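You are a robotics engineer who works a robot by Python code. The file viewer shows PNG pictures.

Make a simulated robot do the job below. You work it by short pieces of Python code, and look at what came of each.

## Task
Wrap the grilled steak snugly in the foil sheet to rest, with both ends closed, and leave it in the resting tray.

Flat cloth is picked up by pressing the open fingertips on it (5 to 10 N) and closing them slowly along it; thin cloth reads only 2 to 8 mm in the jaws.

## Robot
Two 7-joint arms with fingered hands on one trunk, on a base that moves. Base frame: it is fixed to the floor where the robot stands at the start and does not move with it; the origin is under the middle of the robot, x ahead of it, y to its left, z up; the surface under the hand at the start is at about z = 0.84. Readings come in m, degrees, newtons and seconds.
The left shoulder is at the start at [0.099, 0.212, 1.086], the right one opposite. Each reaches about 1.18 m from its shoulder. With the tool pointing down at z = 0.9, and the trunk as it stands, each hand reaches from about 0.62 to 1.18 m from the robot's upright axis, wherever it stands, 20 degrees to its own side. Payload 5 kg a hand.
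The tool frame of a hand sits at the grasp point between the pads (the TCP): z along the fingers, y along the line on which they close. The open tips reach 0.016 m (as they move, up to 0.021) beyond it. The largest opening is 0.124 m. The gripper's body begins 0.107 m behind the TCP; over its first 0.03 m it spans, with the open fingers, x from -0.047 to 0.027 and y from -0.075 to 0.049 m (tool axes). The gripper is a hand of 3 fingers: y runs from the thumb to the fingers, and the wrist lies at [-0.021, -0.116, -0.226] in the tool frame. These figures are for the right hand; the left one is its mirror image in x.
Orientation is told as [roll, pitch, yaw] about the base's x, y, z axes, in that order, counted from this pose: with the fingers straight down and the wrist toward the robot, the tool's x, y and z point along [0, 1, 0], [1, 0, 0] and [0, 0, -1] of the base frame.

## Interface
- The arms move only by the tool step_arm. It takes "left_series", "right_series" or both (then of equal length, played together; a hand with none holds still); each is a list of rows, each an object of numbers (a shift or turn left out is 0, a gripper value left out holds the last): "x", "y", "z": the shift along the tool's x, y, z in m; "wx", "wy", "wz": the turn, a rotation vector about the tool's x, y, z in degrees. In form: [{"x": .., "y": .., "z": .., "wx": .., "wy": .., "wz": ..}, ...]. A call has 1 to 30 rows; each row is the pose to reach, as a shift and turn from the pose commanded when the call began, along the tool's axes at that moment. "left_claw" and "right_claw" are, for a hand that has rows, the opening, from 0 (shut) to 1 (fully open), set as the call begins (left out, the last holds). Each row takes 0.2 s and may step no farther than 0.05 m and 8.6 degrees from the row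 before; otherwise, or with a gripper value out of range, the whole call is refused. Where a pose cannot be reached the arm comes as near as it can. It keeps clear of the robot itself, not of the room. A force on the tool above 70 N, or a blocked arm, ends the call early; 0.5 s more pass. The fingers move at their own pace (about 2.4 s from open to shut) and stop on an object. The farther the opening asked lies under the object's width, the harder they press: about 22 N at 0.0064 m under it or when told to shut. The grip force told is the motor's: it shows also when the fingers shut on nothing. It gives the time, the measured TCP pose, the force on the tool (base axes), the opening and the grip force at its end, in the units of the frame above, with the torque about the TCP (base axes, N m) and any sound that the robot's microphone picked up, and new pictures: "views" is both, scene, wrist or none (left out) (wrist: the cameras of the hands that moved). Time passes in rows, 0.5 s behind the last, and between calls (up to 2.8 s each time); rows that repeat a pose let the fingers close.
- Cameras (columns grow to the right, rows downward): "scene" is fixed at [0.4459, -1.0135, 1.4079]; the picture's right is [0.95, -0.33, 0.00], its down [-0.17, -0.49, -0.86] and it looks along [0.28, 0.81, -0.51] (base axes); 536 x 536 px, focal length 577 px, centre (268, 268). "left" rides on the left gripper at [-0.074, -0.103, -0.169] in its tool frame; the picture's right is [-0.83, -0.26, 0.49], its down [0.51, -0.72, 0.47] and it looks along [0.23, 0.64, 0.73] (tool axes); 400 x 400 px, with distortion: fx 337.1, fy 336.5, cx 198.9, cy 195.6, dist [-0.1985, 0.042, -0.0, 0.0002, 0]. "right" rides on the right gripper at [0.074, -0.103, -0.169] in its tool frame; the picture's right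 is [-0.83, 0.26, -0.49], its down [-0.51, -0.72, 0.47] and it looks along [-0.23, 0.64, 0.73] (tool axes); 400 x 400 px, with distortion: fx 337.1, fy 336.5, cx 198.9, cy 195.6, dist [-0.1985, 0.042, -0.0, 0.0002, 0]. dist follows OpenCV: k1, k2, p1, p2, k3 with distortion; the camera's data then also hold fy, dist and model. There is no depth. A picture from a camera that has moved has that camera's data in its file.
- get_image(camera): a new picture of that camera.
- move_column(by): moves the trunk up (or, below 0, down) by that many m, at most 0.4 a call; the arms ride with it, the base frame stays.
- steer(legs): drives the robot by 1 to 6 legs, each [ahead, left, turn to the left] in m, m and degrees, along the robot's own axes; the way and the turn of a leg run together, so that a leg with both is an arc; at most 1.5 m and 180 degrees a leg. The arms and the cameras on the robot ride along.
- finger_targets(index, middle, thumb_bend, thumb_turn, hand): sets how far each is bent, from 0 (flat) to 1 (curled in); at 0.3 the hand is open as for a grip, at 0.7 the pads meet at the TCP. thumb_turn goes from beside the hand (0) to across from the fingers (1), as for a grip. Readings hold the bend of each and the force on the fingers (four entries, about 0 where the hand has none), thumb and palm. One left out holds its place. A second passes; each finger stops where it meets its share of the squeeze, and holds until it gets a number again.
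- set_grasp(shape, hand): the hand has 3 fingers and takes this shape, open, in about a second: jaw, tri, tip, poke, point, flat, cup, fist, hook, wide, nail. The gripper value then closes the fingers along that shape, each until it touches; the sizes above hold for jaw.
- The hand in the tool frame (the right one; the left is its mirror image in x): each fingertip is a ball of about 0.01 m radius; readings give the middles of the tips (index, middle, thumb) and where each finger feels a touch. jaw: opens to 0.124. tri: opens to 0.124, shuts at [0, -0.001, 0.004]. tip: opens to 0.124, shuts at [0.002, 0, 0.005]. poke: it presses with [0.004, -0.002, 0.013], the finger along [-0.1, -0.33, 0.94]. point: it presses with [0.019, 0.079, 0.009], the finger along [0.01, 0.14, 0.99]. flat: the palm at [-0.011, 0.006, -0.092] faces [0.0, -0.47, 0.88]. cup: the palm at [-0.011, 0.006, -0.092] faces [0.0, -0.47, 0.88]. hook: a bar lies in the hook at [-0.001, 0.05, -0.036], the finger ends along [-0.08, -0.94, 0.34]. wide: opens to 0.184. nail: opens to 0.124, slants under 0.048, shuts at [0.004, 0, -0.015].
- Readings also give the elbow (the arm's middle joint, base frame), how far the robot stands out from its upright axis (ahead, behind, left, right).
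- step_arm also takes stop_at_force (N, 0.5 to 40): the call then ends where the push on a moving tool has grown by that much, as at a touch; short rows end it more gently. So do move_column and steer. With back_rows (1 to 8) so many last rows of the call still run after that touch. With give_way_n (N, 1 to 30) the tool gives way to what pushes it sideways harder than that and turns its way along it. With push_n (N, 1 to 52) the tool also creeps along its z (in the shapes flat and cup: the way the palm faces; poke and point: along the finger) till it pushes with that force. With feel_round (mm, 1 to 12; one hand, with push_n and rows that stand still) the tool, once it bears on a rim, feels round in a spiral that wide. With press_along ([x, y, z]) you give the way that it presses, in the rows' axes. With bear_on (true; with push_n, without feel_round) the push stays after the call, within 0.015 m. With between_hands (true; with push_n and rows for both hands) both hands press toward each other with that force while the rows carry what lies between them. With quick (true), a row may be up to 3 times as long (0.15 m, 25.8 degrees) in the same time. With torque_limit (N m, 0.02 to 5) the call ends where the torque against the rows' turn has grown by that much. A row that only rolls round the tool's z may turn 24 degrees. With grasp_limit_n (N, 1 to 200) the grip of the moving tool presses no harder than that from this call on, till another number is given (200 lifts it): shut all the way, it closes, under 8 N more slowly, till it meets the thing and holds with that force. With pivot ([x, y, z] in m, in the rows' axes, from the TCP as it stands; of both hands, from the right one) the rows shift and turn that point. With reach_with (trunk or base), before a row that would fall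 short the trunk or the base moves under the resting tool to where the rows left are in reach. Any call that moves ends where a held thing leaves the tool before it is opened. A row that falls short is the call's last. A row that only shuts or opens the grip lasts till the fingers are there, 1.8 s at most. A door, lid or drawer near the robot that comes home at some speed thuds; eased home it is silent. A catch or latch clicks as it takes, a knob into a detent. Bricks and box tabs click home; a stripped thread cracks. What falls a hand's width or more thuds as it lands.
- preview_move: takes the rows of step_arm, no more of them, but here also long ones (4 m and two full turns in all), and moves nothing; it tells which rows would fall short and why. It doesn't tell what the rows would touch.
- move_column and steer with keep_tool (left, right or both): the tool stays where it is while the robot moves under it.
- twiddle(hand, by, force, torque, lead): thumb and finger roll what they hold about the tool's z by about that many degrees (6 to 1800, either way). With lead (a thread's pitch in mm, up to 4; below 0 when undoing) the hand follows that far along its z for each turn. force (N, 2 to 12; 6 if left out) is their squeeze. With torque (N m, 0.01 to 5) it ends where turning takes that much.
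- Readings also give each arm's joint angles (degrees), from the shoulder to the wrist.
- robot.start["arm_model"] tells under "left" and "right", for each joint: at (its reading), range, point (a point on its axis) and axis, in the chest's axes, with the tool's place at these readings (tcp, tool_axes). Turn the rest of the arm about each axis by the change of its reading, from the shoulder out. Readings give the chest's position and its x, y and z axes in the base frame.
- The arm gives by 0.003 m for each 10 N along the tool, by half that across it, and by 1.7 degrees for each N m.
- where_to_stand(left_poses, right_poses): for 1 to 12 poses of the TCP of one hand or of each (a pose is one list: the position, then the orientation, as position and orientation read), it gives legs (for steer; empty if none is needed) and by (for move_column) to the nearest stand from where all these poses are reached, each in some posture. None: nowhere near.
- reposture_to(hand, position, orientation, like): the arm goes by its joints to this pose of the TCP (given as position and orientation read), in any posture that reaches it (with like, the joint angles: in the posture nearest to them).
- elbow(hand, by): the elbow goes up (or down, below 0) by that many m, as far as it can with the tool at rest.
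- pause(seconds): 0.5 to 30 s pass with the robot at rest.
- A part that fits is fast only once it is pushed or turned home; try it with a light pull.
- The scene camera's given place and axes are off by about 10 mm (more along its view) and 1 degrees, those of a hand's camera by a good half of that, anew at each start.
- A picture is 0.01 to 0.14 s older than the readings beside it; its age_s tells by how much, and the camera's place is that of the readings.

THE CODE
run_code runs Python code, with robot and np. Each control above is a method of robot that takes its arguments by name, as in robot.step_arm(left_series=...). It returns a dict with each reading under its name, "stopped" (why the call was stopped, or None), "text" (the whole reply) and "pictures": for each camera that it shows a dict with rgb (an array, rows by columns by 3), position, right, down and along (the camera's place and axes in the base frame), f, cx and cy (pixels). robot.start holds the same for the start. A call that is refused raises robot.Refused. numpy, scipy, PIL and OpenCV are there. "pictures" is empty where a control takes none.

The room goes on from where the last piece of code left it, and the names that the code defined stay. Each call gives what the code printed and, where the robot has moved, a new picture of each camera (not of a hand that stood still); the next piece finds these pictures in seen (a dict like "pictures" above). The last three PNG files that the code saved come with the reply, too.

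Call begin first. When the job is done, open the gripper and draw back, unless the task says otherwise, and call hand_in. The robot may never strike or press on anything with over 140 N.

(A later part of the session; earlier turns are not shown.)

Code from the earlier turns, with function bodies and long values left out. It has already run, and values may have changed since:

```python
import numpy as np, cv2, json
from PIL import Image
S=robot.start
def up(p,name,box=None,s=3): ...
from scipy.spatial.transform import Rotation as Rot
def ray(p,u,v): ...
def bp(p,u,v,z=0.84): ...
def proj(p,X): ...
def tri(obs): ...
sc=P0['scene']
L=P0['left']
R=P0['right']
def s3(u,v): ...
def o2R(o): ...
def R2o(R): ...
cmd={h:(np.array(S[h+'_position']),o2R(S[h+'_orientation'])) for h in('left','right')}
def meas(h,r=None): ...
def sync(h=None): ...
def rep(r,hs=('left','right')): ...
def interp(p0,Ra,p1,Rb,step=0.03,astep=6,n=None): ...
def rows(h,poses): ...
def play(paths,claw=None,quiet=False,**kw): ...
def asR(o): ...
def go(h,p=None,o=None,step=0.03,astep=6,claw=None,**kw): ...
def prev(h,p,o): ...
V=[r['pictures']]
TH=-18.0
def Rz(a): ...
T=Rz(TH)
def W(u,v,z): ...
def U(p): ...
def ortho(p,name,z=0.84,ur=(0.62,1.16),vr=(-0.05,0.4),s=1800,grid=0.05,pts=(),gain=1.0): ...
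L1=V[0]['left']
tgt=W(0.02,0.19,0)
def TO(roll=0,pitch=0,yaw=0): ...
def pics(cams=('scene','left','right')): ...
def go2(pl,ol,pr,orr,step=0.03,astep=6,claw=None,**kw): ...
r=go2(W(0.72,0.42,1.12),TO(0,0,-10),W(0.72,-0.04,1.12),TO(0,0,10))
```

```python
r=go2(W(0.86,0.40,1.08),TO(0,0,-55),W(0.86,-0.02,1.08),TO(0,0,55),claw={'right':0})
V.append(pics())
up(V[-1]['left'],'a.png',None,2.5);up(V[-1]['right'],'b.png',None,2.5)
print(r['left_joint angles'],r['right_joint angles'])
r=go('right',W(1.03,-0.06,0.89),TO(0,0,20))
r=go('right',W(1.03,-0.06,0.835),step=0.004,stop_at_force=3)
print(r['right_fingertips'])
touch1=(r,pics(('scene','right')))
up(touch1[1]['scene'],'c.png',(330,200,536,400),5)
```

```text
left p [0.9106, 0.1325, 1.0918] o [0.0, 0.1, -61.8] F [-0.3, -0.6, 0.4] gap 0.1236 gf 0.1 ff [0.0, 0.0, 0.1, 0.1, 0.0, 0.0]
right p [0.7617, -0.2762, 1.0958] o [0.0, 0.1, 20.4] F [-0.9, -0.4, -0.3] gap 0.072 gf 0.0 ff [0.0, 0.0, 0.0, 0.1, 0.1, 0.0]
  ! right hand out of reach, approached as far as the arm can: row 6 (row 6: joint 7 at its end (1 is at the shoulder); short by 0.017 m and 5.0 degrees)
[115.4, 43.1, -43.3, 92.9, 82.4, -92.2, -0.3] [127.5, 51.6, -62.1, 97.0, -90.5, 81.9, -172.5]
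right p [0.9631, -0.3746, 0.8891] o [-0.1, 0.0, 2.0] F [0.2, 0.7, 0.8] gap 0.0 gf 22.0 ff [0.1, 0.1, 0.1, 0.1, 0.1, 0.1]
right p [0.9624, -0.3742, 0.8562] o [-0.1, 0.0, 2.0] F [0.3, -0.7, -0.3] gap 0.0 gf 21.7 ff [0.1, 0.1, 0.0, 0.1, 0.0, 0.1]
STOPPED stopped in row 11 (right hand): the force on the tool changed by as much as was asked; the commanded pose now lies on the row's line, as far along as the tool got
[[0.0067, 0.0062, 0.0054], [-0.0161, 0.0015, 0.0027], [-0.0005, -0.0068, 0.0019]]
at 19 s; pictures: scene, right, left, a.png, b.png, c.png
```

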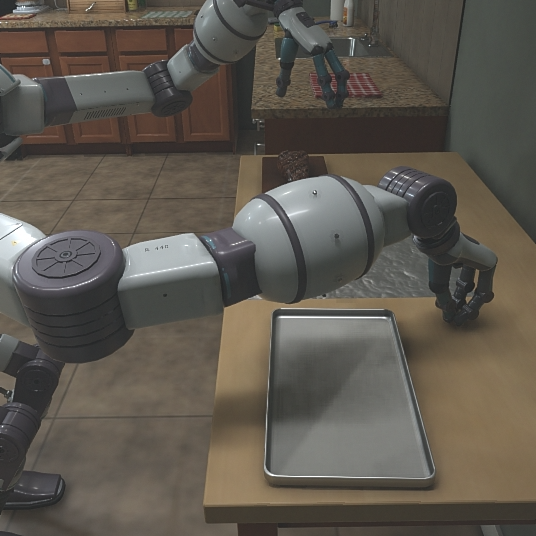

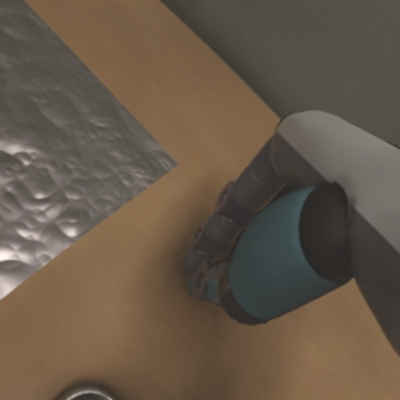

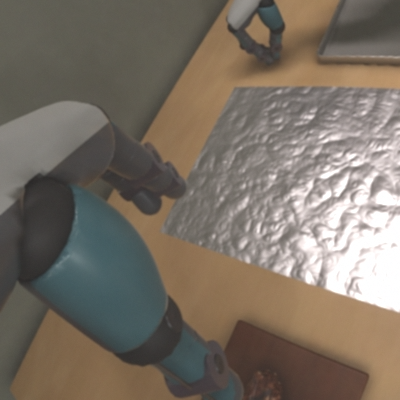

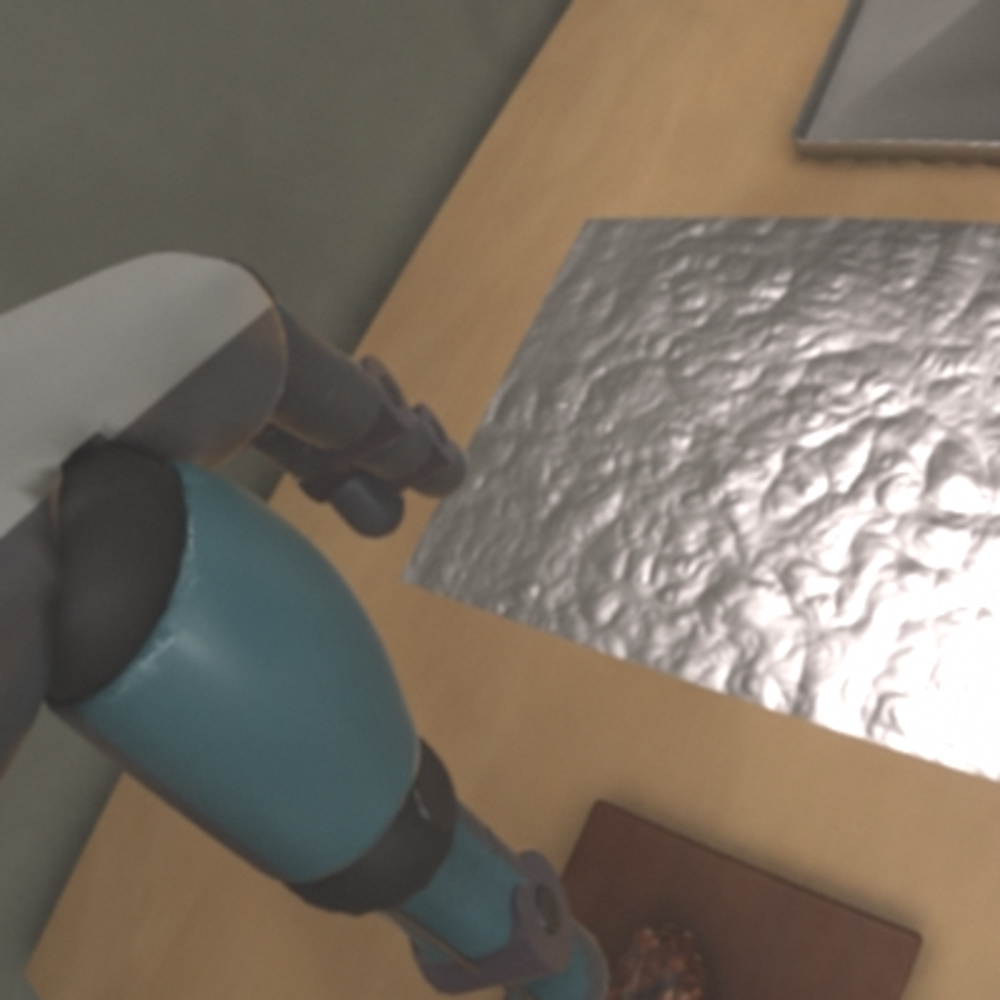

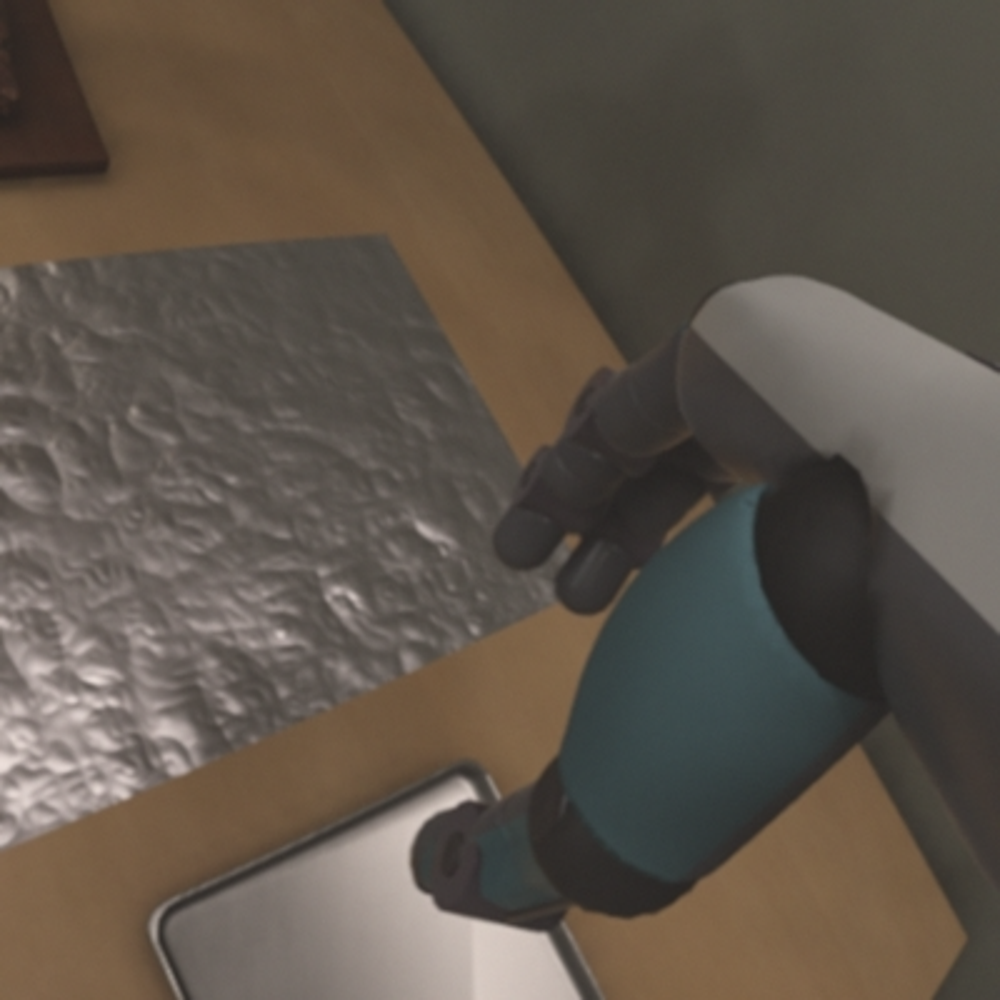

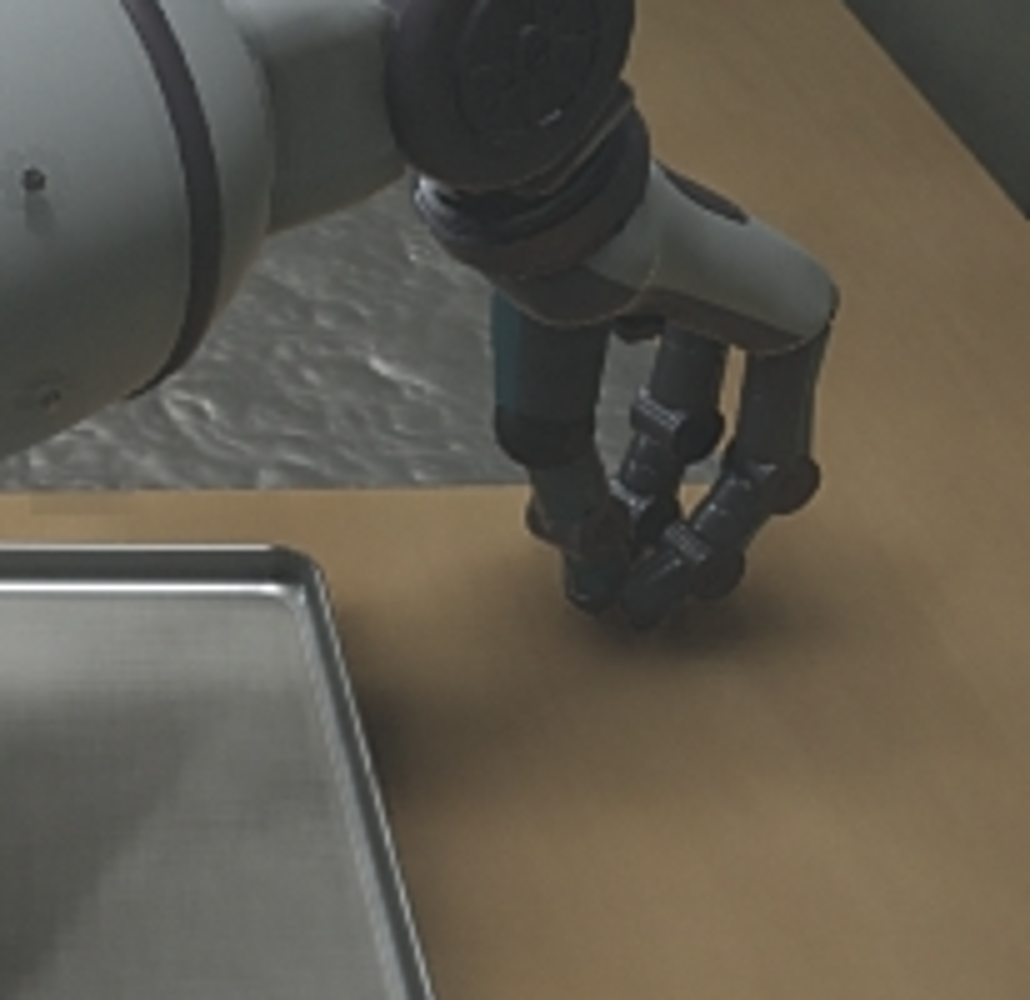

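```python
rt=touch1[0]
print(rt['right_elbow'],rt['right_joint angles'])
from scipy.optimize import least_squares
def k(u,v,s=2.5): return ((u+.5)/s-.5,(v+.5)/s-.5)
obs=[]
def add(cam,p,s,**kw):
    for n,uv in kw.items(): obs.append((cam,p,n,k(*uv,s)))
add('left',L,2.5,NL=(728,576),FL=(654,114),BFR=(570,322),TFL=(292,182))
add('right',R,2.5,NR=(20,540),FR=(453,268),FL=(200,25))
add('left',L1,2.5,BFR=(785,159),TFL=(300,188))
add('left',V[2]['left'],2.5,FL=(549,358),FR=(866,108),NL=(902,800),BFR=(585,601))
add('right',V[2]['right'],2.5,FL=(157,134),FR=(466,389),NR=(116,826))
add('left',V[3]['left'],2.5,FR=(586,219),FL=(402,579),BFR=(598,801),TFL=(27,972))
add('right',V[3]['right'],2.5,FL=(388,235))
add('right',touch1[1]['right'],1,FR=(178,164))
add('left',V[1]['left'],1,FL=(230,104),FR=(357,4))
add('right',V[1]['right'],1,FR=(126,63))
add('scene',sc,2,NL=(494,436),FL=(863,430),FR=(952,593),NR=(484,599),TFL=(914,304),BFR=(667,396))
fixed=[]
pp,RR=meas('right',rt)
fixed.append(('scene',sc,pp+RR@np.array(rt['right_fingertips'][1]),(330+k(645,605,5)[0],200+k(645,605,5)[1])))
fixed.append(('scene',sc,pp+RR@np.array(rt['right_fingertips'][2]),(330+k(593,588,5)[0],200+k(593,588,5)[1])))
fixed.append(('scene',sc,np.array([0.6734,-0.2614,1.1207])+o2R([-0.2,-0.1,-8.1])@np.array([0,-0.0722,0.0013]),k(414,323,2)))
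for h,pc,uvs in(('left',L,[(440,468),(375,507)]),('right',R,[(542,475),(606,513)])):
    pp,RR=meas(h,S)
    for i,uv in enumerate(uvs): fixed.append((h,pc,pp+RR@np.array(S[h+'_fingertips'][i]),k(*uv)))
names=['NL','FL','FR','NR','TFL','BFR'];ci={'scene':0,'left':1,'right':2}
def corr(p,c):
    q=dict(p);M=np.stack([p['right'],p['down'],p['along']],1)
    q['position']=p['position']+M@c[3:];M=M@Rot.from_rotvec(c[:3]).as_matrix()
    q['right'],q['down'],q['along']=M.T;return q
def res(x):
    C=x[:18].reshape(3,6);X=x[18:].reshape(-1,3);o=[]
    for cam,p,n,uv in obs: o+=list((proj(corr(p,C[ci[cam]]),X[names.index(n)])[0]-uv)/0.7)
    for cam,p,Y,uv in fixed: o+=list((proj(corr(p,C[ci[cam]]),Y)[0]-uv)/1.5)
    o+=list((C[:,:3]/np.radians([[1],[.6],[.6]])).ravel())+list((C[:,3:]/np.array([[.012],[.006],[.006]])).ravel())
    o+=list((X[:4,2]-0.8425)/0.001)+[(X[4,2]-0.841)/0.001]
    return np.array(o)
x0=np.r_[np.zeros(18),np.array([[.76,.12,.84],[1.145,-.01,.84],[1.03,-.33,.84],[.65,-.2,.84],[1.44,.326,.84],[.98,.13,.85]]).ravel()]
sol=least_squares(res,x0);CC=sol.x[:18].reshape(3,6)
print(np.degrees(CC[:,:3]),CC[:,3:]);
for n,X in zip(names,sol.x[18:].reshape(-1,3)): print(n,U(X))
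print(np.round(res(sol.x)[:2*len(obs)+2*len(fixed)],1))
def cal(ps): return {c:corr(p,CC[ci[c]]) for c,p in ps.items()}
_pics=pics
def pics(cams=('scene','left','right')): return cal(_pics(cams))
r=go('right',W(1.0,-0.06,0.96),claw=1)
r=go('right',W(0.78,-0.15,1.05),TO(0,0,10))
```

```text
[0.4052, -0.4297, 1.0516] [120.9, 37.8, -79.6, 64.8, -101.7, 57.8, -172.3]
[[ 0.2335 -0.4939  0.7674]
 [ 0.7183  0.3053  0.274 ]
 [ 0.3569  0.1035  0.2888]] [[-0.0104  0.0021  0.0091]
 [ 0.0026 -0.0015  0.0008]
 [ 0.0004 -0.005  -0.0094]]
NL [0.6918 0.3452 0.8421]
FL [1.099  0.3344 0.842 ]
FR [1.0932 0.0093 0.8423]
NR [0.6872 0.0165 0.8427]
TFL [1.2814 0.743  0.8416]
BFR [0.8933 0.4183 0.8538]
[-0.2 -0.2  2.  -0.3 -0.1 -0.2  1.1  0.9  1.2 -0.1  0.7 -0.6 -0.1 -0.2  0.2  0.6  0.4  0.3  0.5 -0.9 -0.3  0.5  0.4  0.   0.1  0.  -1.2  1.4 -0.9
  0.3 -1.1  0.3  0.9  0.4  0.3 -1.4  0.1 -0.2 -0.6  0.4 -0.8 -0.2 -0.4 -0.1 -5.1 -0.5  0.2 -0.6  2.  -0.9  0.2 -0.5 -1.3  1.1 -0.   0.3 -0.1  0.2
  0.5  0.1  0.5 -0.7  0.5 -0.5  0.6 -1.2 -0.4  0.7  0.3  0.2  0.5  1.4  0.6  0.1  0.6 -0.1]
right p [0.9319, -0.3673, 0.9582] o [-0.1, -0.1, 2.0] F [0.5, -0.3, -0.8] gap 0.1193 gf 0.1 ff [0.0, 0.1, 0.0, 0.2, 0.0, 0.1]
right p [0.6935, -0.3864, 1.0524] o [0.3, 0.0, -7.8] F [0.0, -0.3, 1.2] gap 0.1206 gf 0.1 ff [0.0, 0.1, 0.0, 0.1, 0.1, 0.0]
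at 23 s; pictures: scene, right
```

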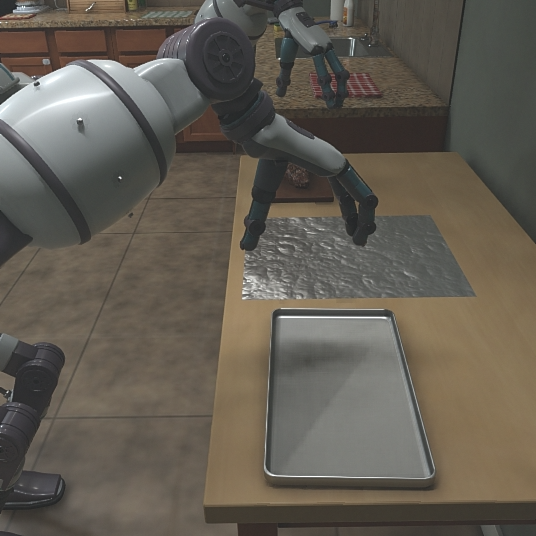

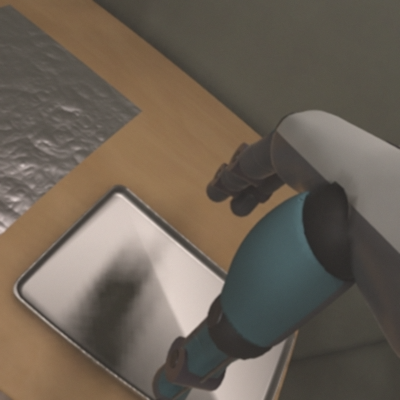

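```python
r=go('left',W(0.80,0.70,1.00),TO(0,0,-15))
A=pics(('left','scene'))
im1=ortho(A['left'],None,0.878,(0.74,0.92),(0.43,0.70),s=3500,grid=0.02,gain=1.5)
r=go('left',W(0.86,0.70,0.99),TO(0,0,-70))
B=pics(('left',))
im2=ortho(B['left'],None,0.878,(0.74,0.92),(0.43,0.70),s=3500,grid=0.02,gain=1.5)
Image.fromarray(np.vstack([im1,im2])).save('a.png')
up(A['scene'],'b.png',(250,130,350,210),10)
up(A['left'],'c.png',None,2.5)
```

```text
left p [0.9796, 0.4181, 0.9981] o [-0.1, 0.0, -32.8] F [-0.7, 0.2, -0.6] gap 0.1236 gf 0.0 ff [0.1, 0.0, 0.0, 0.1, 0.1, 0.0]
left p [1.033, 0.4001, 0.9889] o [0.0, -0.4, -88.0] F [0.3, -0.6, 0.0] gap 0.1236 gf 0.0 ff [0.0, 0.0, 0.0, 0.0, 0.0, 0.1]
at 28 s; pictures: scene, left, a.png, b.png, c.png
```

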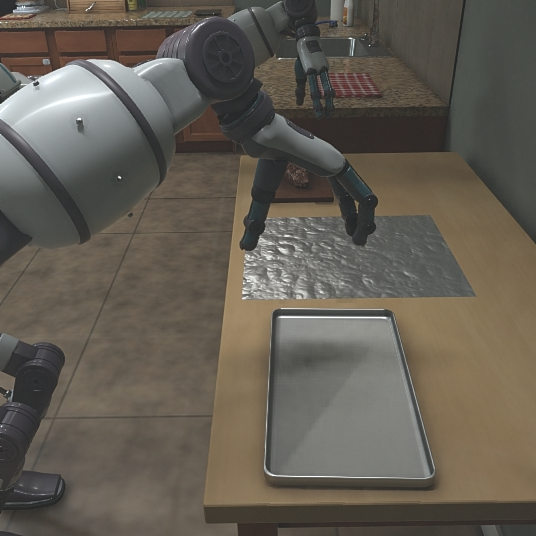

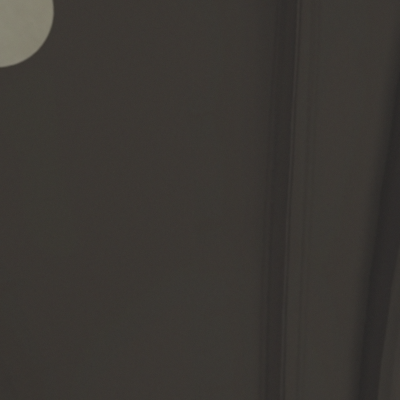

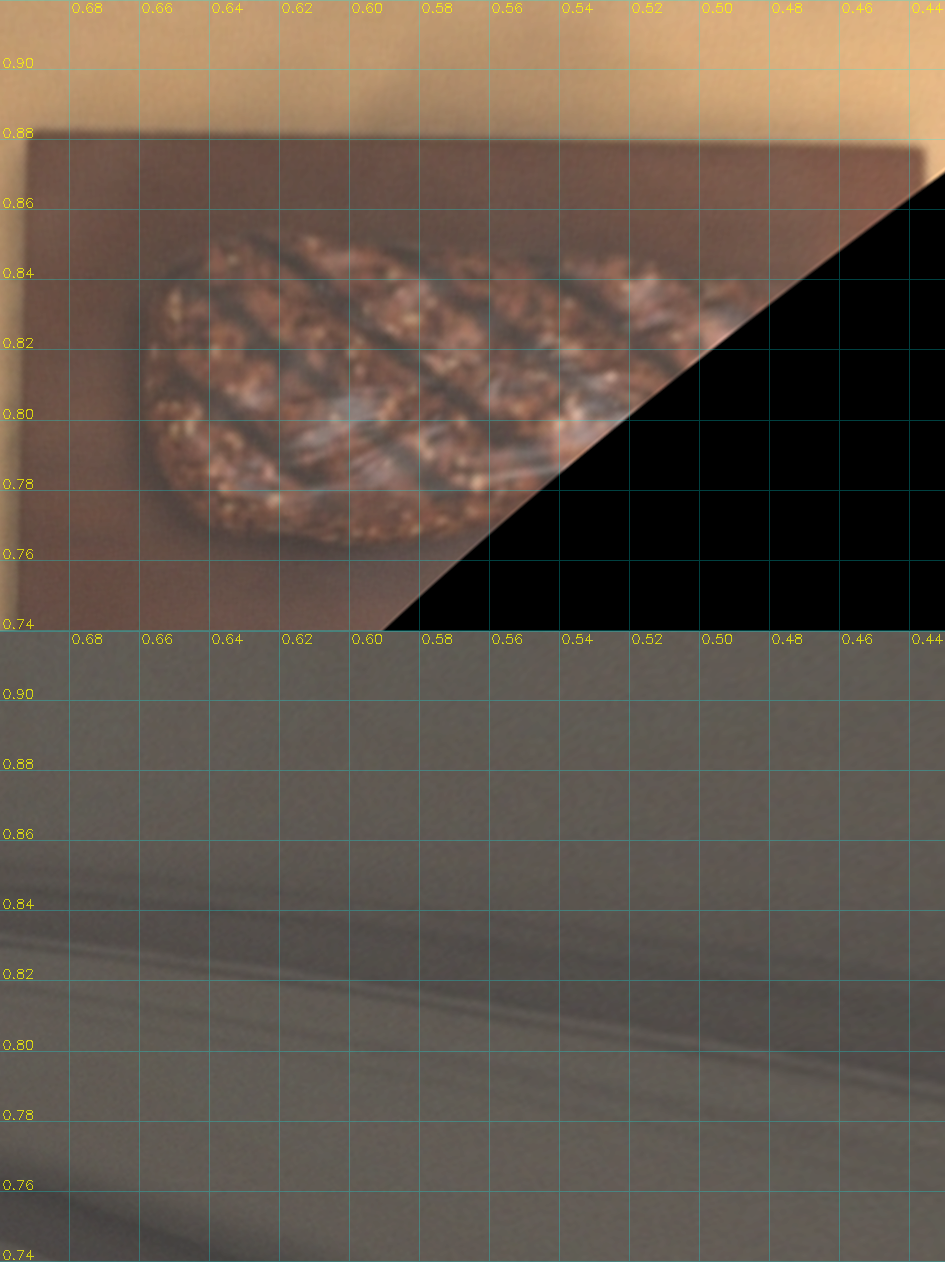

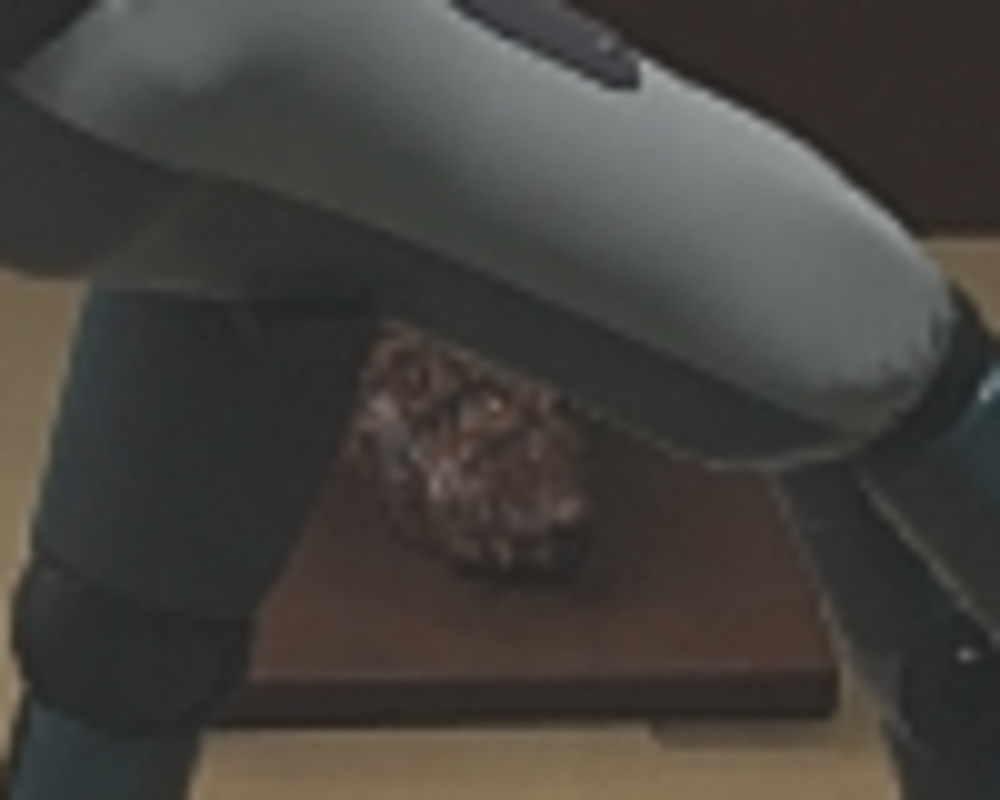

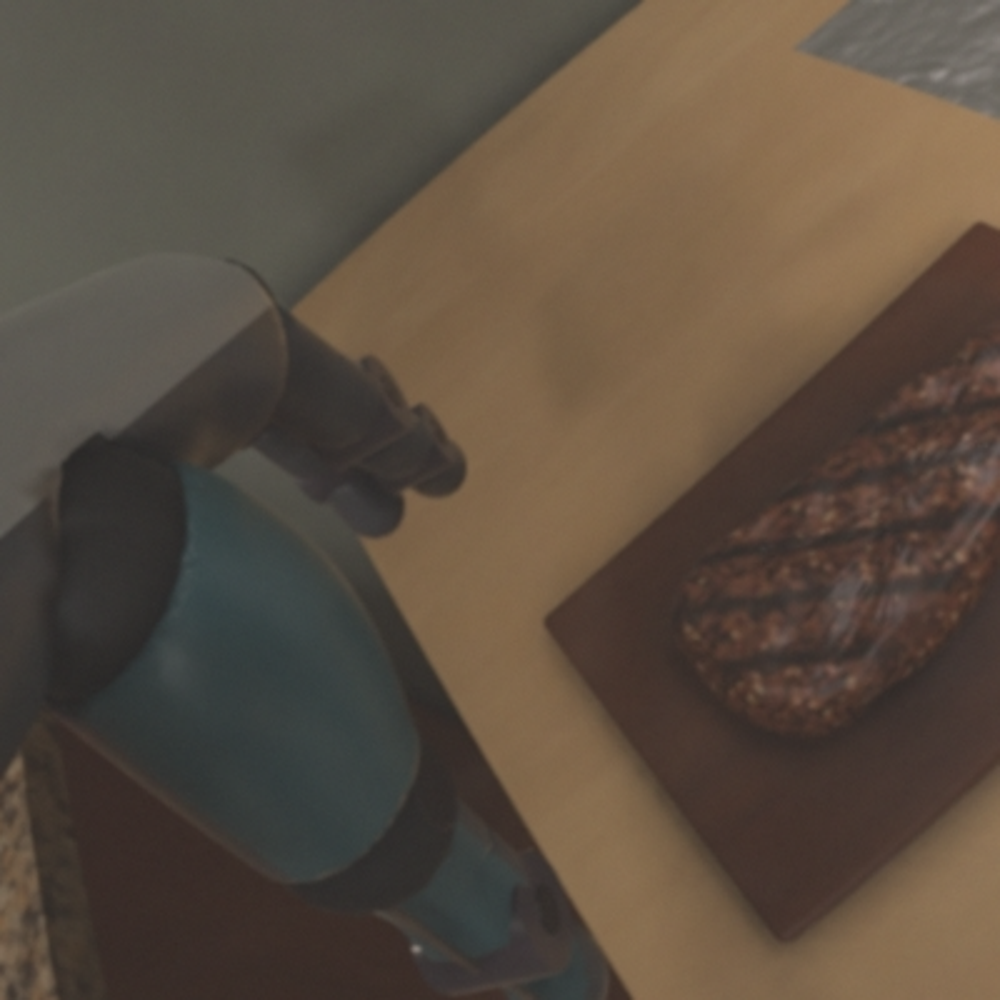

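```python
print(r['left_joint angles'],r['left_elbow'])
r=go('left',W(0.74,0.62,1.0),TO(0,0,0))
B=pics(('left',))
L1c=corr(L1,CC[1])
best=[]
for z in np.arange(0.866,0.90,0.002):
    ims=[cv2.cvtColor(ortho(p,None,z,(0.79,0.835),(0.54,0.64),s=2000,grid=5),cv2.COLOR_RGB2GRAY).astype(float) for p in (A['left'],B['left'],L1c)]
    ims=[i-cv2.GaussianBlur(i,(0,0),8) for i in ims]
    print(round(z,3),np.round(np.corrcoef([i.ravel() for i in ims])[[0,0,1],[1,2,2]],2))
ims=[ortho(p,None,0.878,(0.74,0.88),(0.43,0.70),s=3500,grid=0.02,gain=1.5) for p in (B['left'],L1c)]
Image.fromarray(np.vstack(ims)).save('a.png')
```

```text
[111.7, 49.6, -39.2, 57.2, 94.7, -102.1, -62.1] [0.6525, 0.5828, 1.0342]
left p [0.8946, 0.3615, 0.9985] o [0.0, -0.3, -17.8] F [0.0, 0.7, 0.2] gap 0.1236 gf 0.1 ff [0.1, 0.0, 0.0, 0.0, 0.0, 0.0]
0.866 [ 0.07 -0.13 -0.02]
0.868 [ 0.09 -0.15 -0.04]
0.87 [ 0.12 -0.15 -0.07]
0.872 [ 0.14 -0.15 -0.09]
0.874 [ 0.17 -0.14 -0.12]
0.876 [ 0.21 -0.13 -0.16]
0.878 [ 0.26 -0.1  -0.17]
0.88 [ 0.37 -0.06 -0.11]
0.882 [0.52 0.03 0.02]
0.884 [0.7  0.18 0.23]
0.886 [0.81 0.39 0.46]
0.888 [0.81 0.57 0.68]
0.89 [0.68 0.61 0.82]
0.892 [0.49 0.51 0.83]
0.894 [0.32 0.36 0.72]
0.896 [0.22 0.23 0.5 ]
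0.898 [0.17 0.13 0.28]
0.9 [0.15 0.04 0.07]
at 31 s; pictures: scene, left, a.png
```

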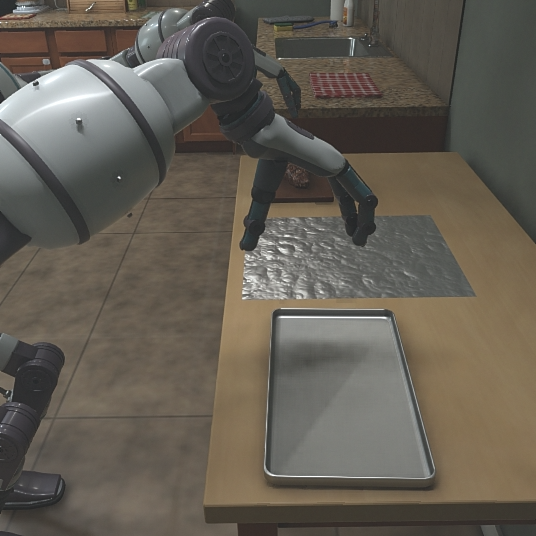

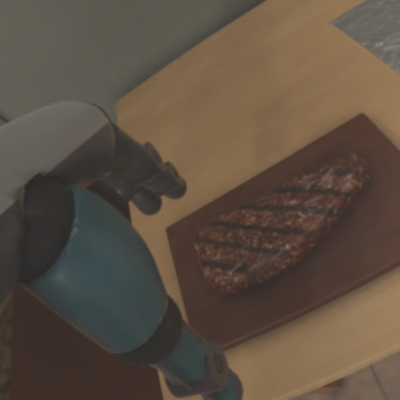

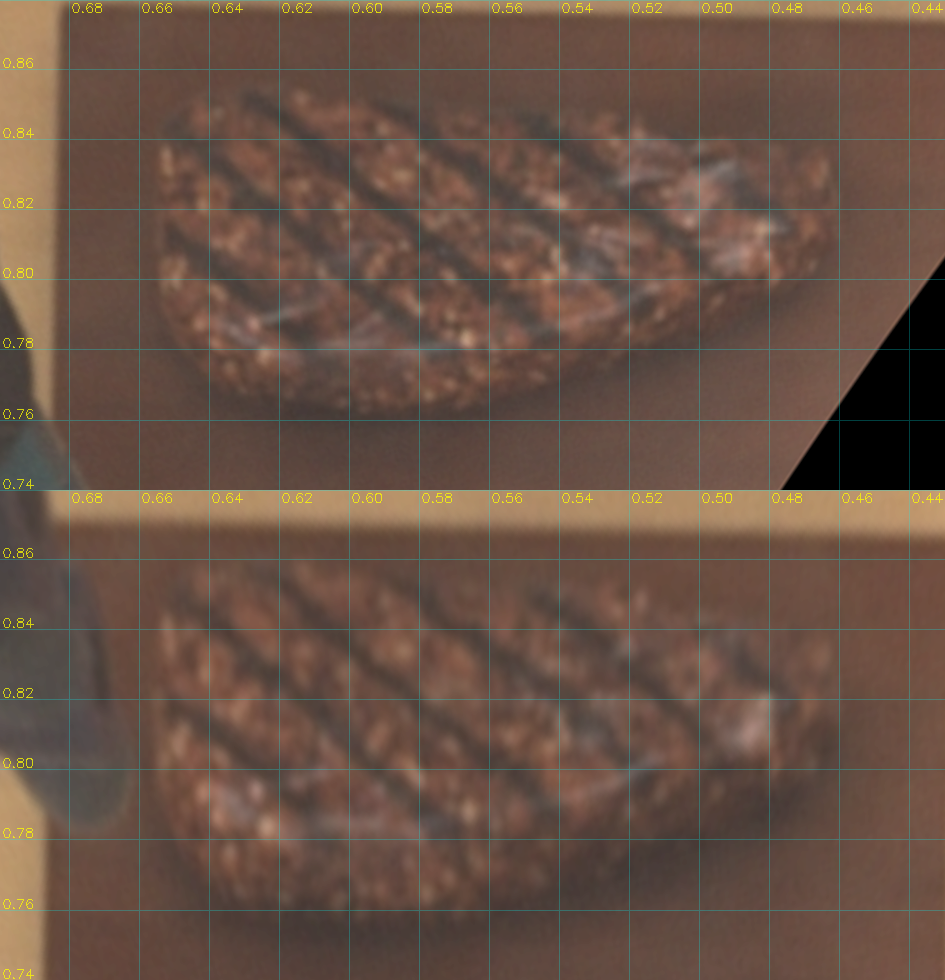

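```python
r=go2(W(0.76,0.55,1.08),TO(0,0,0),W(0.76,-0.17,1.12),TO(0,0,0))
jl=r['left_joint angles'];print(jl,r['right_joint angles'])
r=robot.reposture_to(hand='right',position=W(0.76,-0.17,1.12).tolist(),orientation=[0,0,-18],like=jl);rep(r);sync()
print(r['right_joint angles'],r['right_elbow'],r['left_elbow'],r['chest position'])
```

```text
left p [0.8943, 0.2884, 1.0788] o [-0.1, -0.2, -18.0] F [-1.1, 1.0, 0.0] gap 0.1236 gf 0.0 ff [0.0, 0.0, 0.0, 0.0, 0.0, 0.1]
right p [0.6701, -0.3992, 1.1209] o [0.1, -0.2, -17.6] F [0.6, 0.1, -0.6] gap 0.1206 gf 0.1 ff [0.0, 0.1, 0.0, 0.1, 0.1, 0.0]
[110.0, 59.9, -40.7, 109.1, 67.6, -97.5, 36.5] [136.6, 66.2, -70.5, 106.2, -101.4, 88.1, -141.6]
left p [0.8942, 0.2884, 1.0789] o [-0.1, -0.2, -18.0] F [0.2, 0.1, 0.0] gap 0.1236 gf 0.0 ff [0.1, 0.0, 0.0, 0.0, 0.0, 0.1]
right p [0.6698, -0.3965, 1.1199] o [-0.2, 0.0, -18.0] F [-0.4, -0.4, -0.8] gap 0.1206 gf 0.0 ff [0.0, 0.0, 0.0, 0.0, 0.1, 0.0]
[144.9, 66.7, -81.2, 106.5, 80.7, -84.7, 39.9] [0.1755, -0.5275, 1.1676] [0.6024, 0.6501, 1.0426] [0.1556, 0.1505, 1.1028]
at 40 s; pictures: scene, right, left
```

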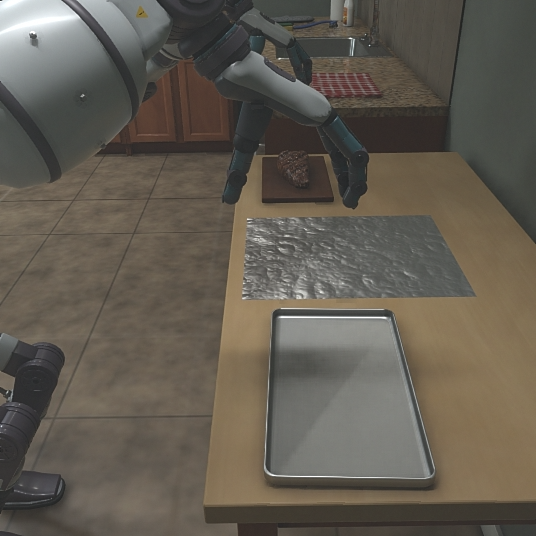

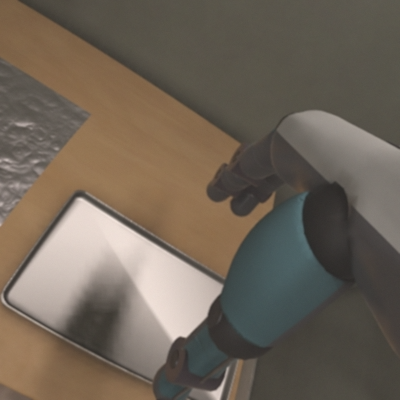

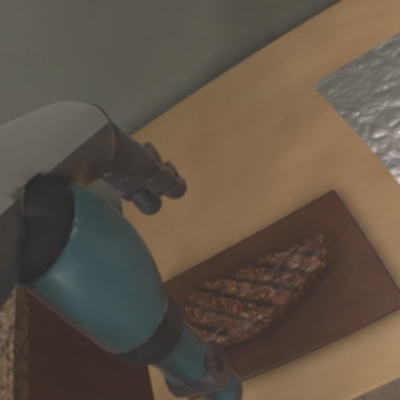

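```python
r=go('left',W(0.809,0.574,0.95),TO(0,0,3))
r=go('left',W(0.809,0.574,0.880),step=0.008,stop_at_force=4)
A=pics(('left','scene'))
up(A['left'],'a.png',None,2.5);up(A['scene'],'b.png',(230,100,370,220),7)
print(r['left_elbow'])
```

```text
left p [0.9436, 0.2959, 0.9498] o [0.0, 0.3, -14.8] F [0.1, -0.6, 0.3] gap 0.1236 gf 0.0 ff [0.0, 0.1, 0.1, 0.1, 0.1, 0.0]
left p [0.9453, 0.2966, 0.8784] o [0.0, 0.3, -14.8] F [0.3, -0.6, 0.4] gap 0.1236 gf 0.1 ff [0.0, 0.1, 0.0, 0.0, 0.0, 0.1]
[0.5716, 0.6738, 0.9757]
at 45 s; pictures: scene, left, a.png, b.png
```

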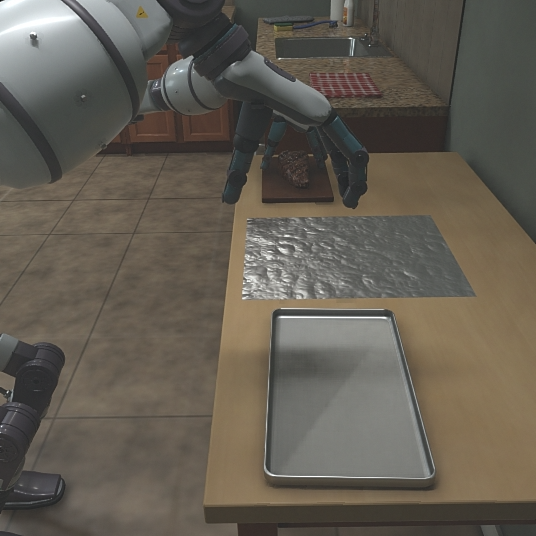

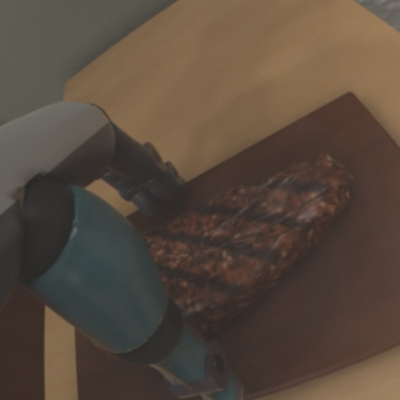

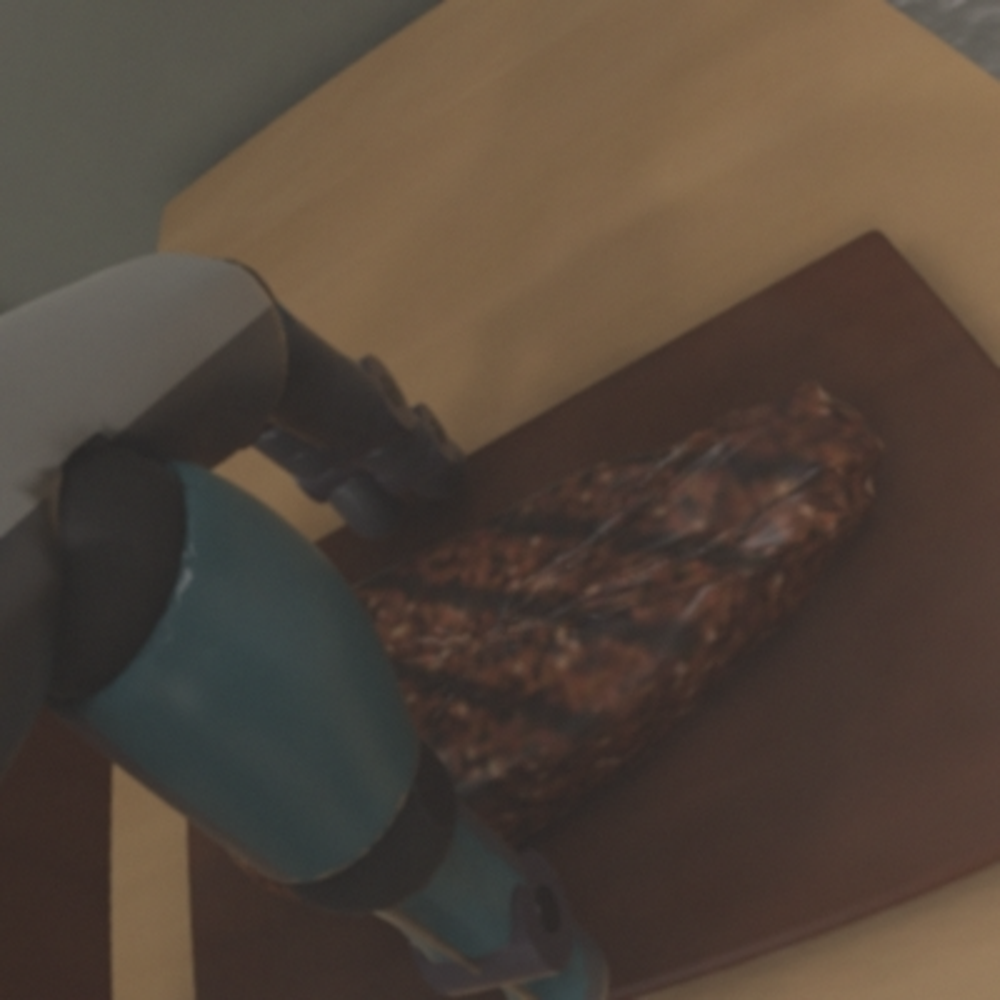

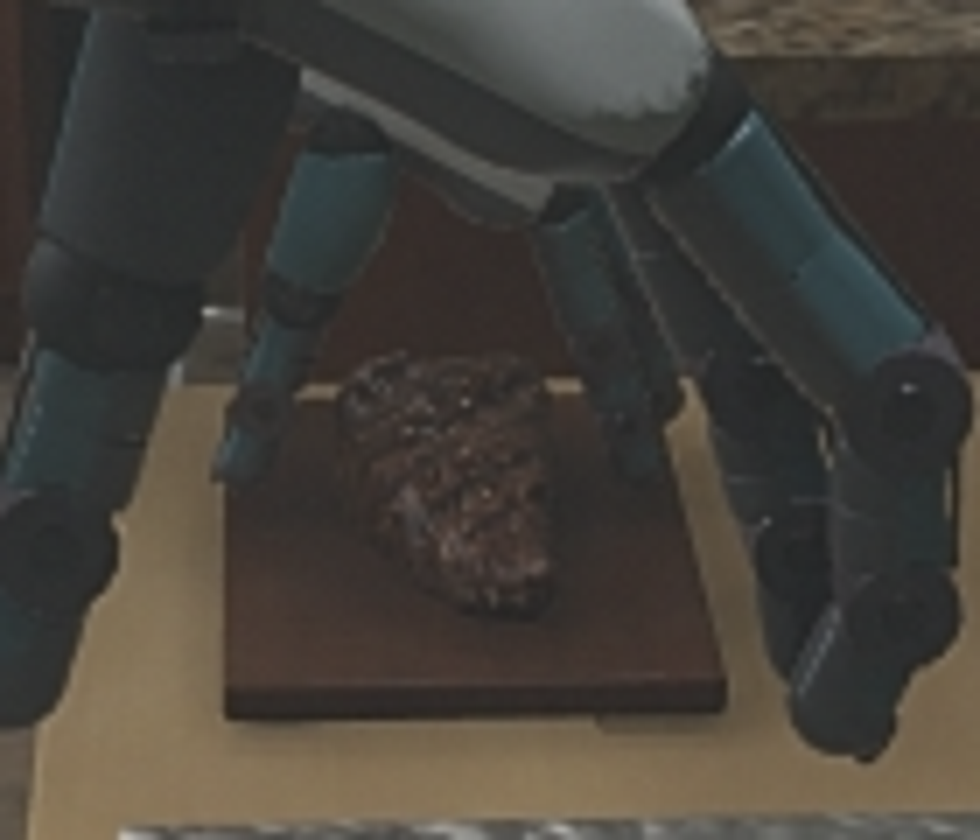

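```python
def hold(h,n=10,claw=None,**kw): return play({h:[cmd[h]]*n},claw=None if claw is None else {h:claw},**kw)
r=go('left',W(0.810,0.574,0.8795))
r=hold('left',10,claw=0.0,grasp_limit_n=14)
print(r['left_fingertips'])
r=go('left',cmd['left'][0]+[0,0,0.04],step=0.006)
r=hold('left',4)
A=pics(('left','scene'))
up(A['left'],'a.png',None,2.5);up(A['scene'],'b.png',(230,100,370,220),7)
```

```text
left p [0.9468, 0.2956, 0.8787] o [0.0, 0.3, -14.8] F [0.4, -0.5, 0.1] gap 0.1236 gf 0.1 ff [0.1, 0.0, 0.0, 0.0, 0.0, 0.0]
left p [0.947, 0.2956, 0.8785] o [0.0, 0.2, -14.8] F [1.1, 0.6, 0.2] gap 0.0717 gf 14.2 ff [8.1, 4.0, 0.1, 0.0, 11.9, 0.1]
[[-0.0093, 0.0457, 0.0057], [0.0155, 0.0496, 0.0052], [0.0002, -0.0449, 0.0028]]
left p [0.9462, 0.295, 0.9184] o [0.2, 0.4, -14.9] F [0.8, -1.0, -2.9] gap 0.0717 gf 14.0 ff [7.1, 3.6, 0.1, 0.0, 11.7, 0.1]
left p [0.9464, 0.2951, 0.9185] o [0.1, 0.3, -14.9] F [-0.8, 0.2, -3.0] gap 0.0717 gf 13.9 ff [7.1, 3.5, 0.1, 0.0, 11.7, 0.0]
at 53 s; pictures: scene, left, a.png, b.png
```

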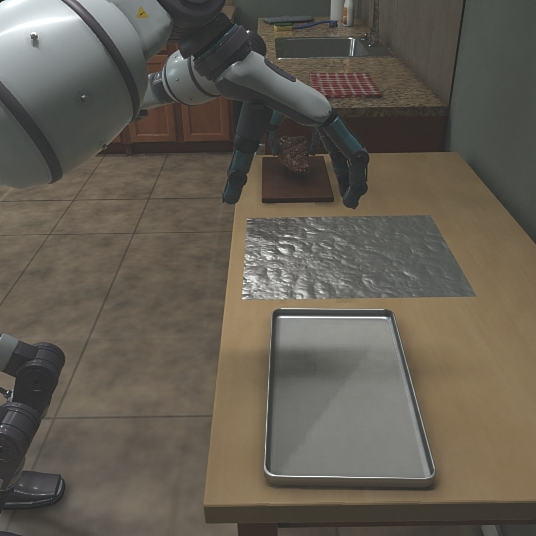

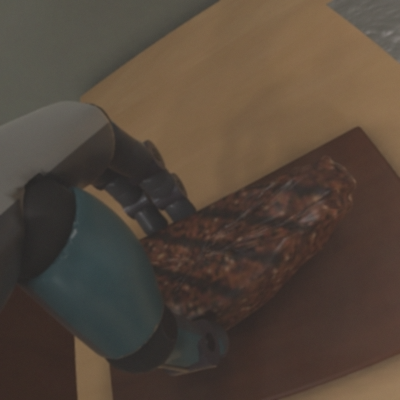

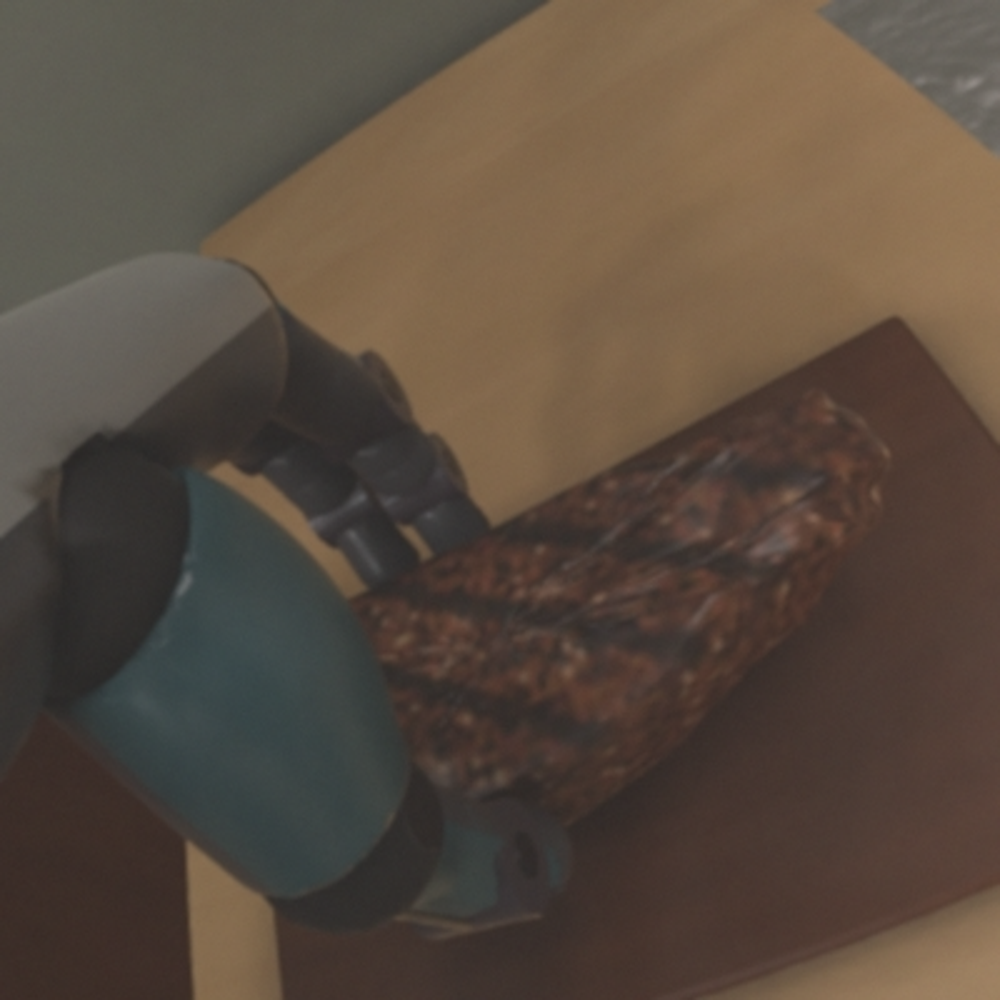

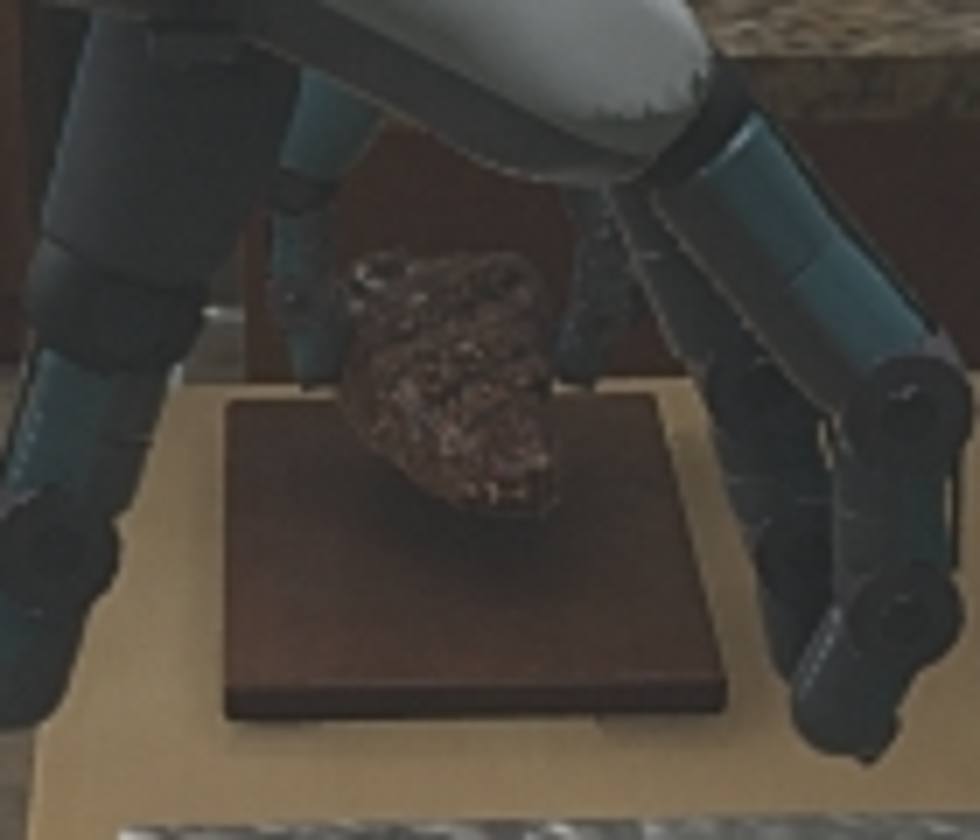

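```python
r=go('left',W(0.893,0.186,0.915),TO(0,0,0),step=0.02)
r=go('left',W(0.893,0.186,0.860),step=0.004,stop_at_force=2.5)
r=hold('left',4)
A=pics()
up(A['left'],'a.png',None,2.5);up(A['scene'],'b.png',(230,160,490,320),4)
```

```text
left p [0.916, 0.012, 0.9154] o [-0.1, 0.1, -17.2] F [-0.9, 1.2, -0.5] gap 0.0425 gf 0.0 ff [0.0, 0.0, 0.0, 0.0, 0.0, 0.0]
STOPPED stopped in row 16 (left hand): the held thing left the tool; the commanded pose is now the measured one
left p [0.9113, -0.0496, 0.8852] o [0.0, 0.2, -17.2] F [0.7, -0.2, 0.0] gap 0.0001 gf 14.8 ff [0.0, 0.0, 0.0, 0.1, 0.1, 0.0]
STOPPED stopped in row 19 (left hand): the force on the tool changed by as much as was asked; the commanded pose now lies on the row's line, as far along as the tool got
left p [0.9113, -0.0497, 0.8852] o [0.0, 0.2, -17.2] F [-0.9, -0.3, 0.2] gap 0.0001 gf 14.1 ff [0.0, 0.1, 0.1, 0.0, 0.0, 0.0]
at 61 s; pictures: scene, left, a.png, b.png
```

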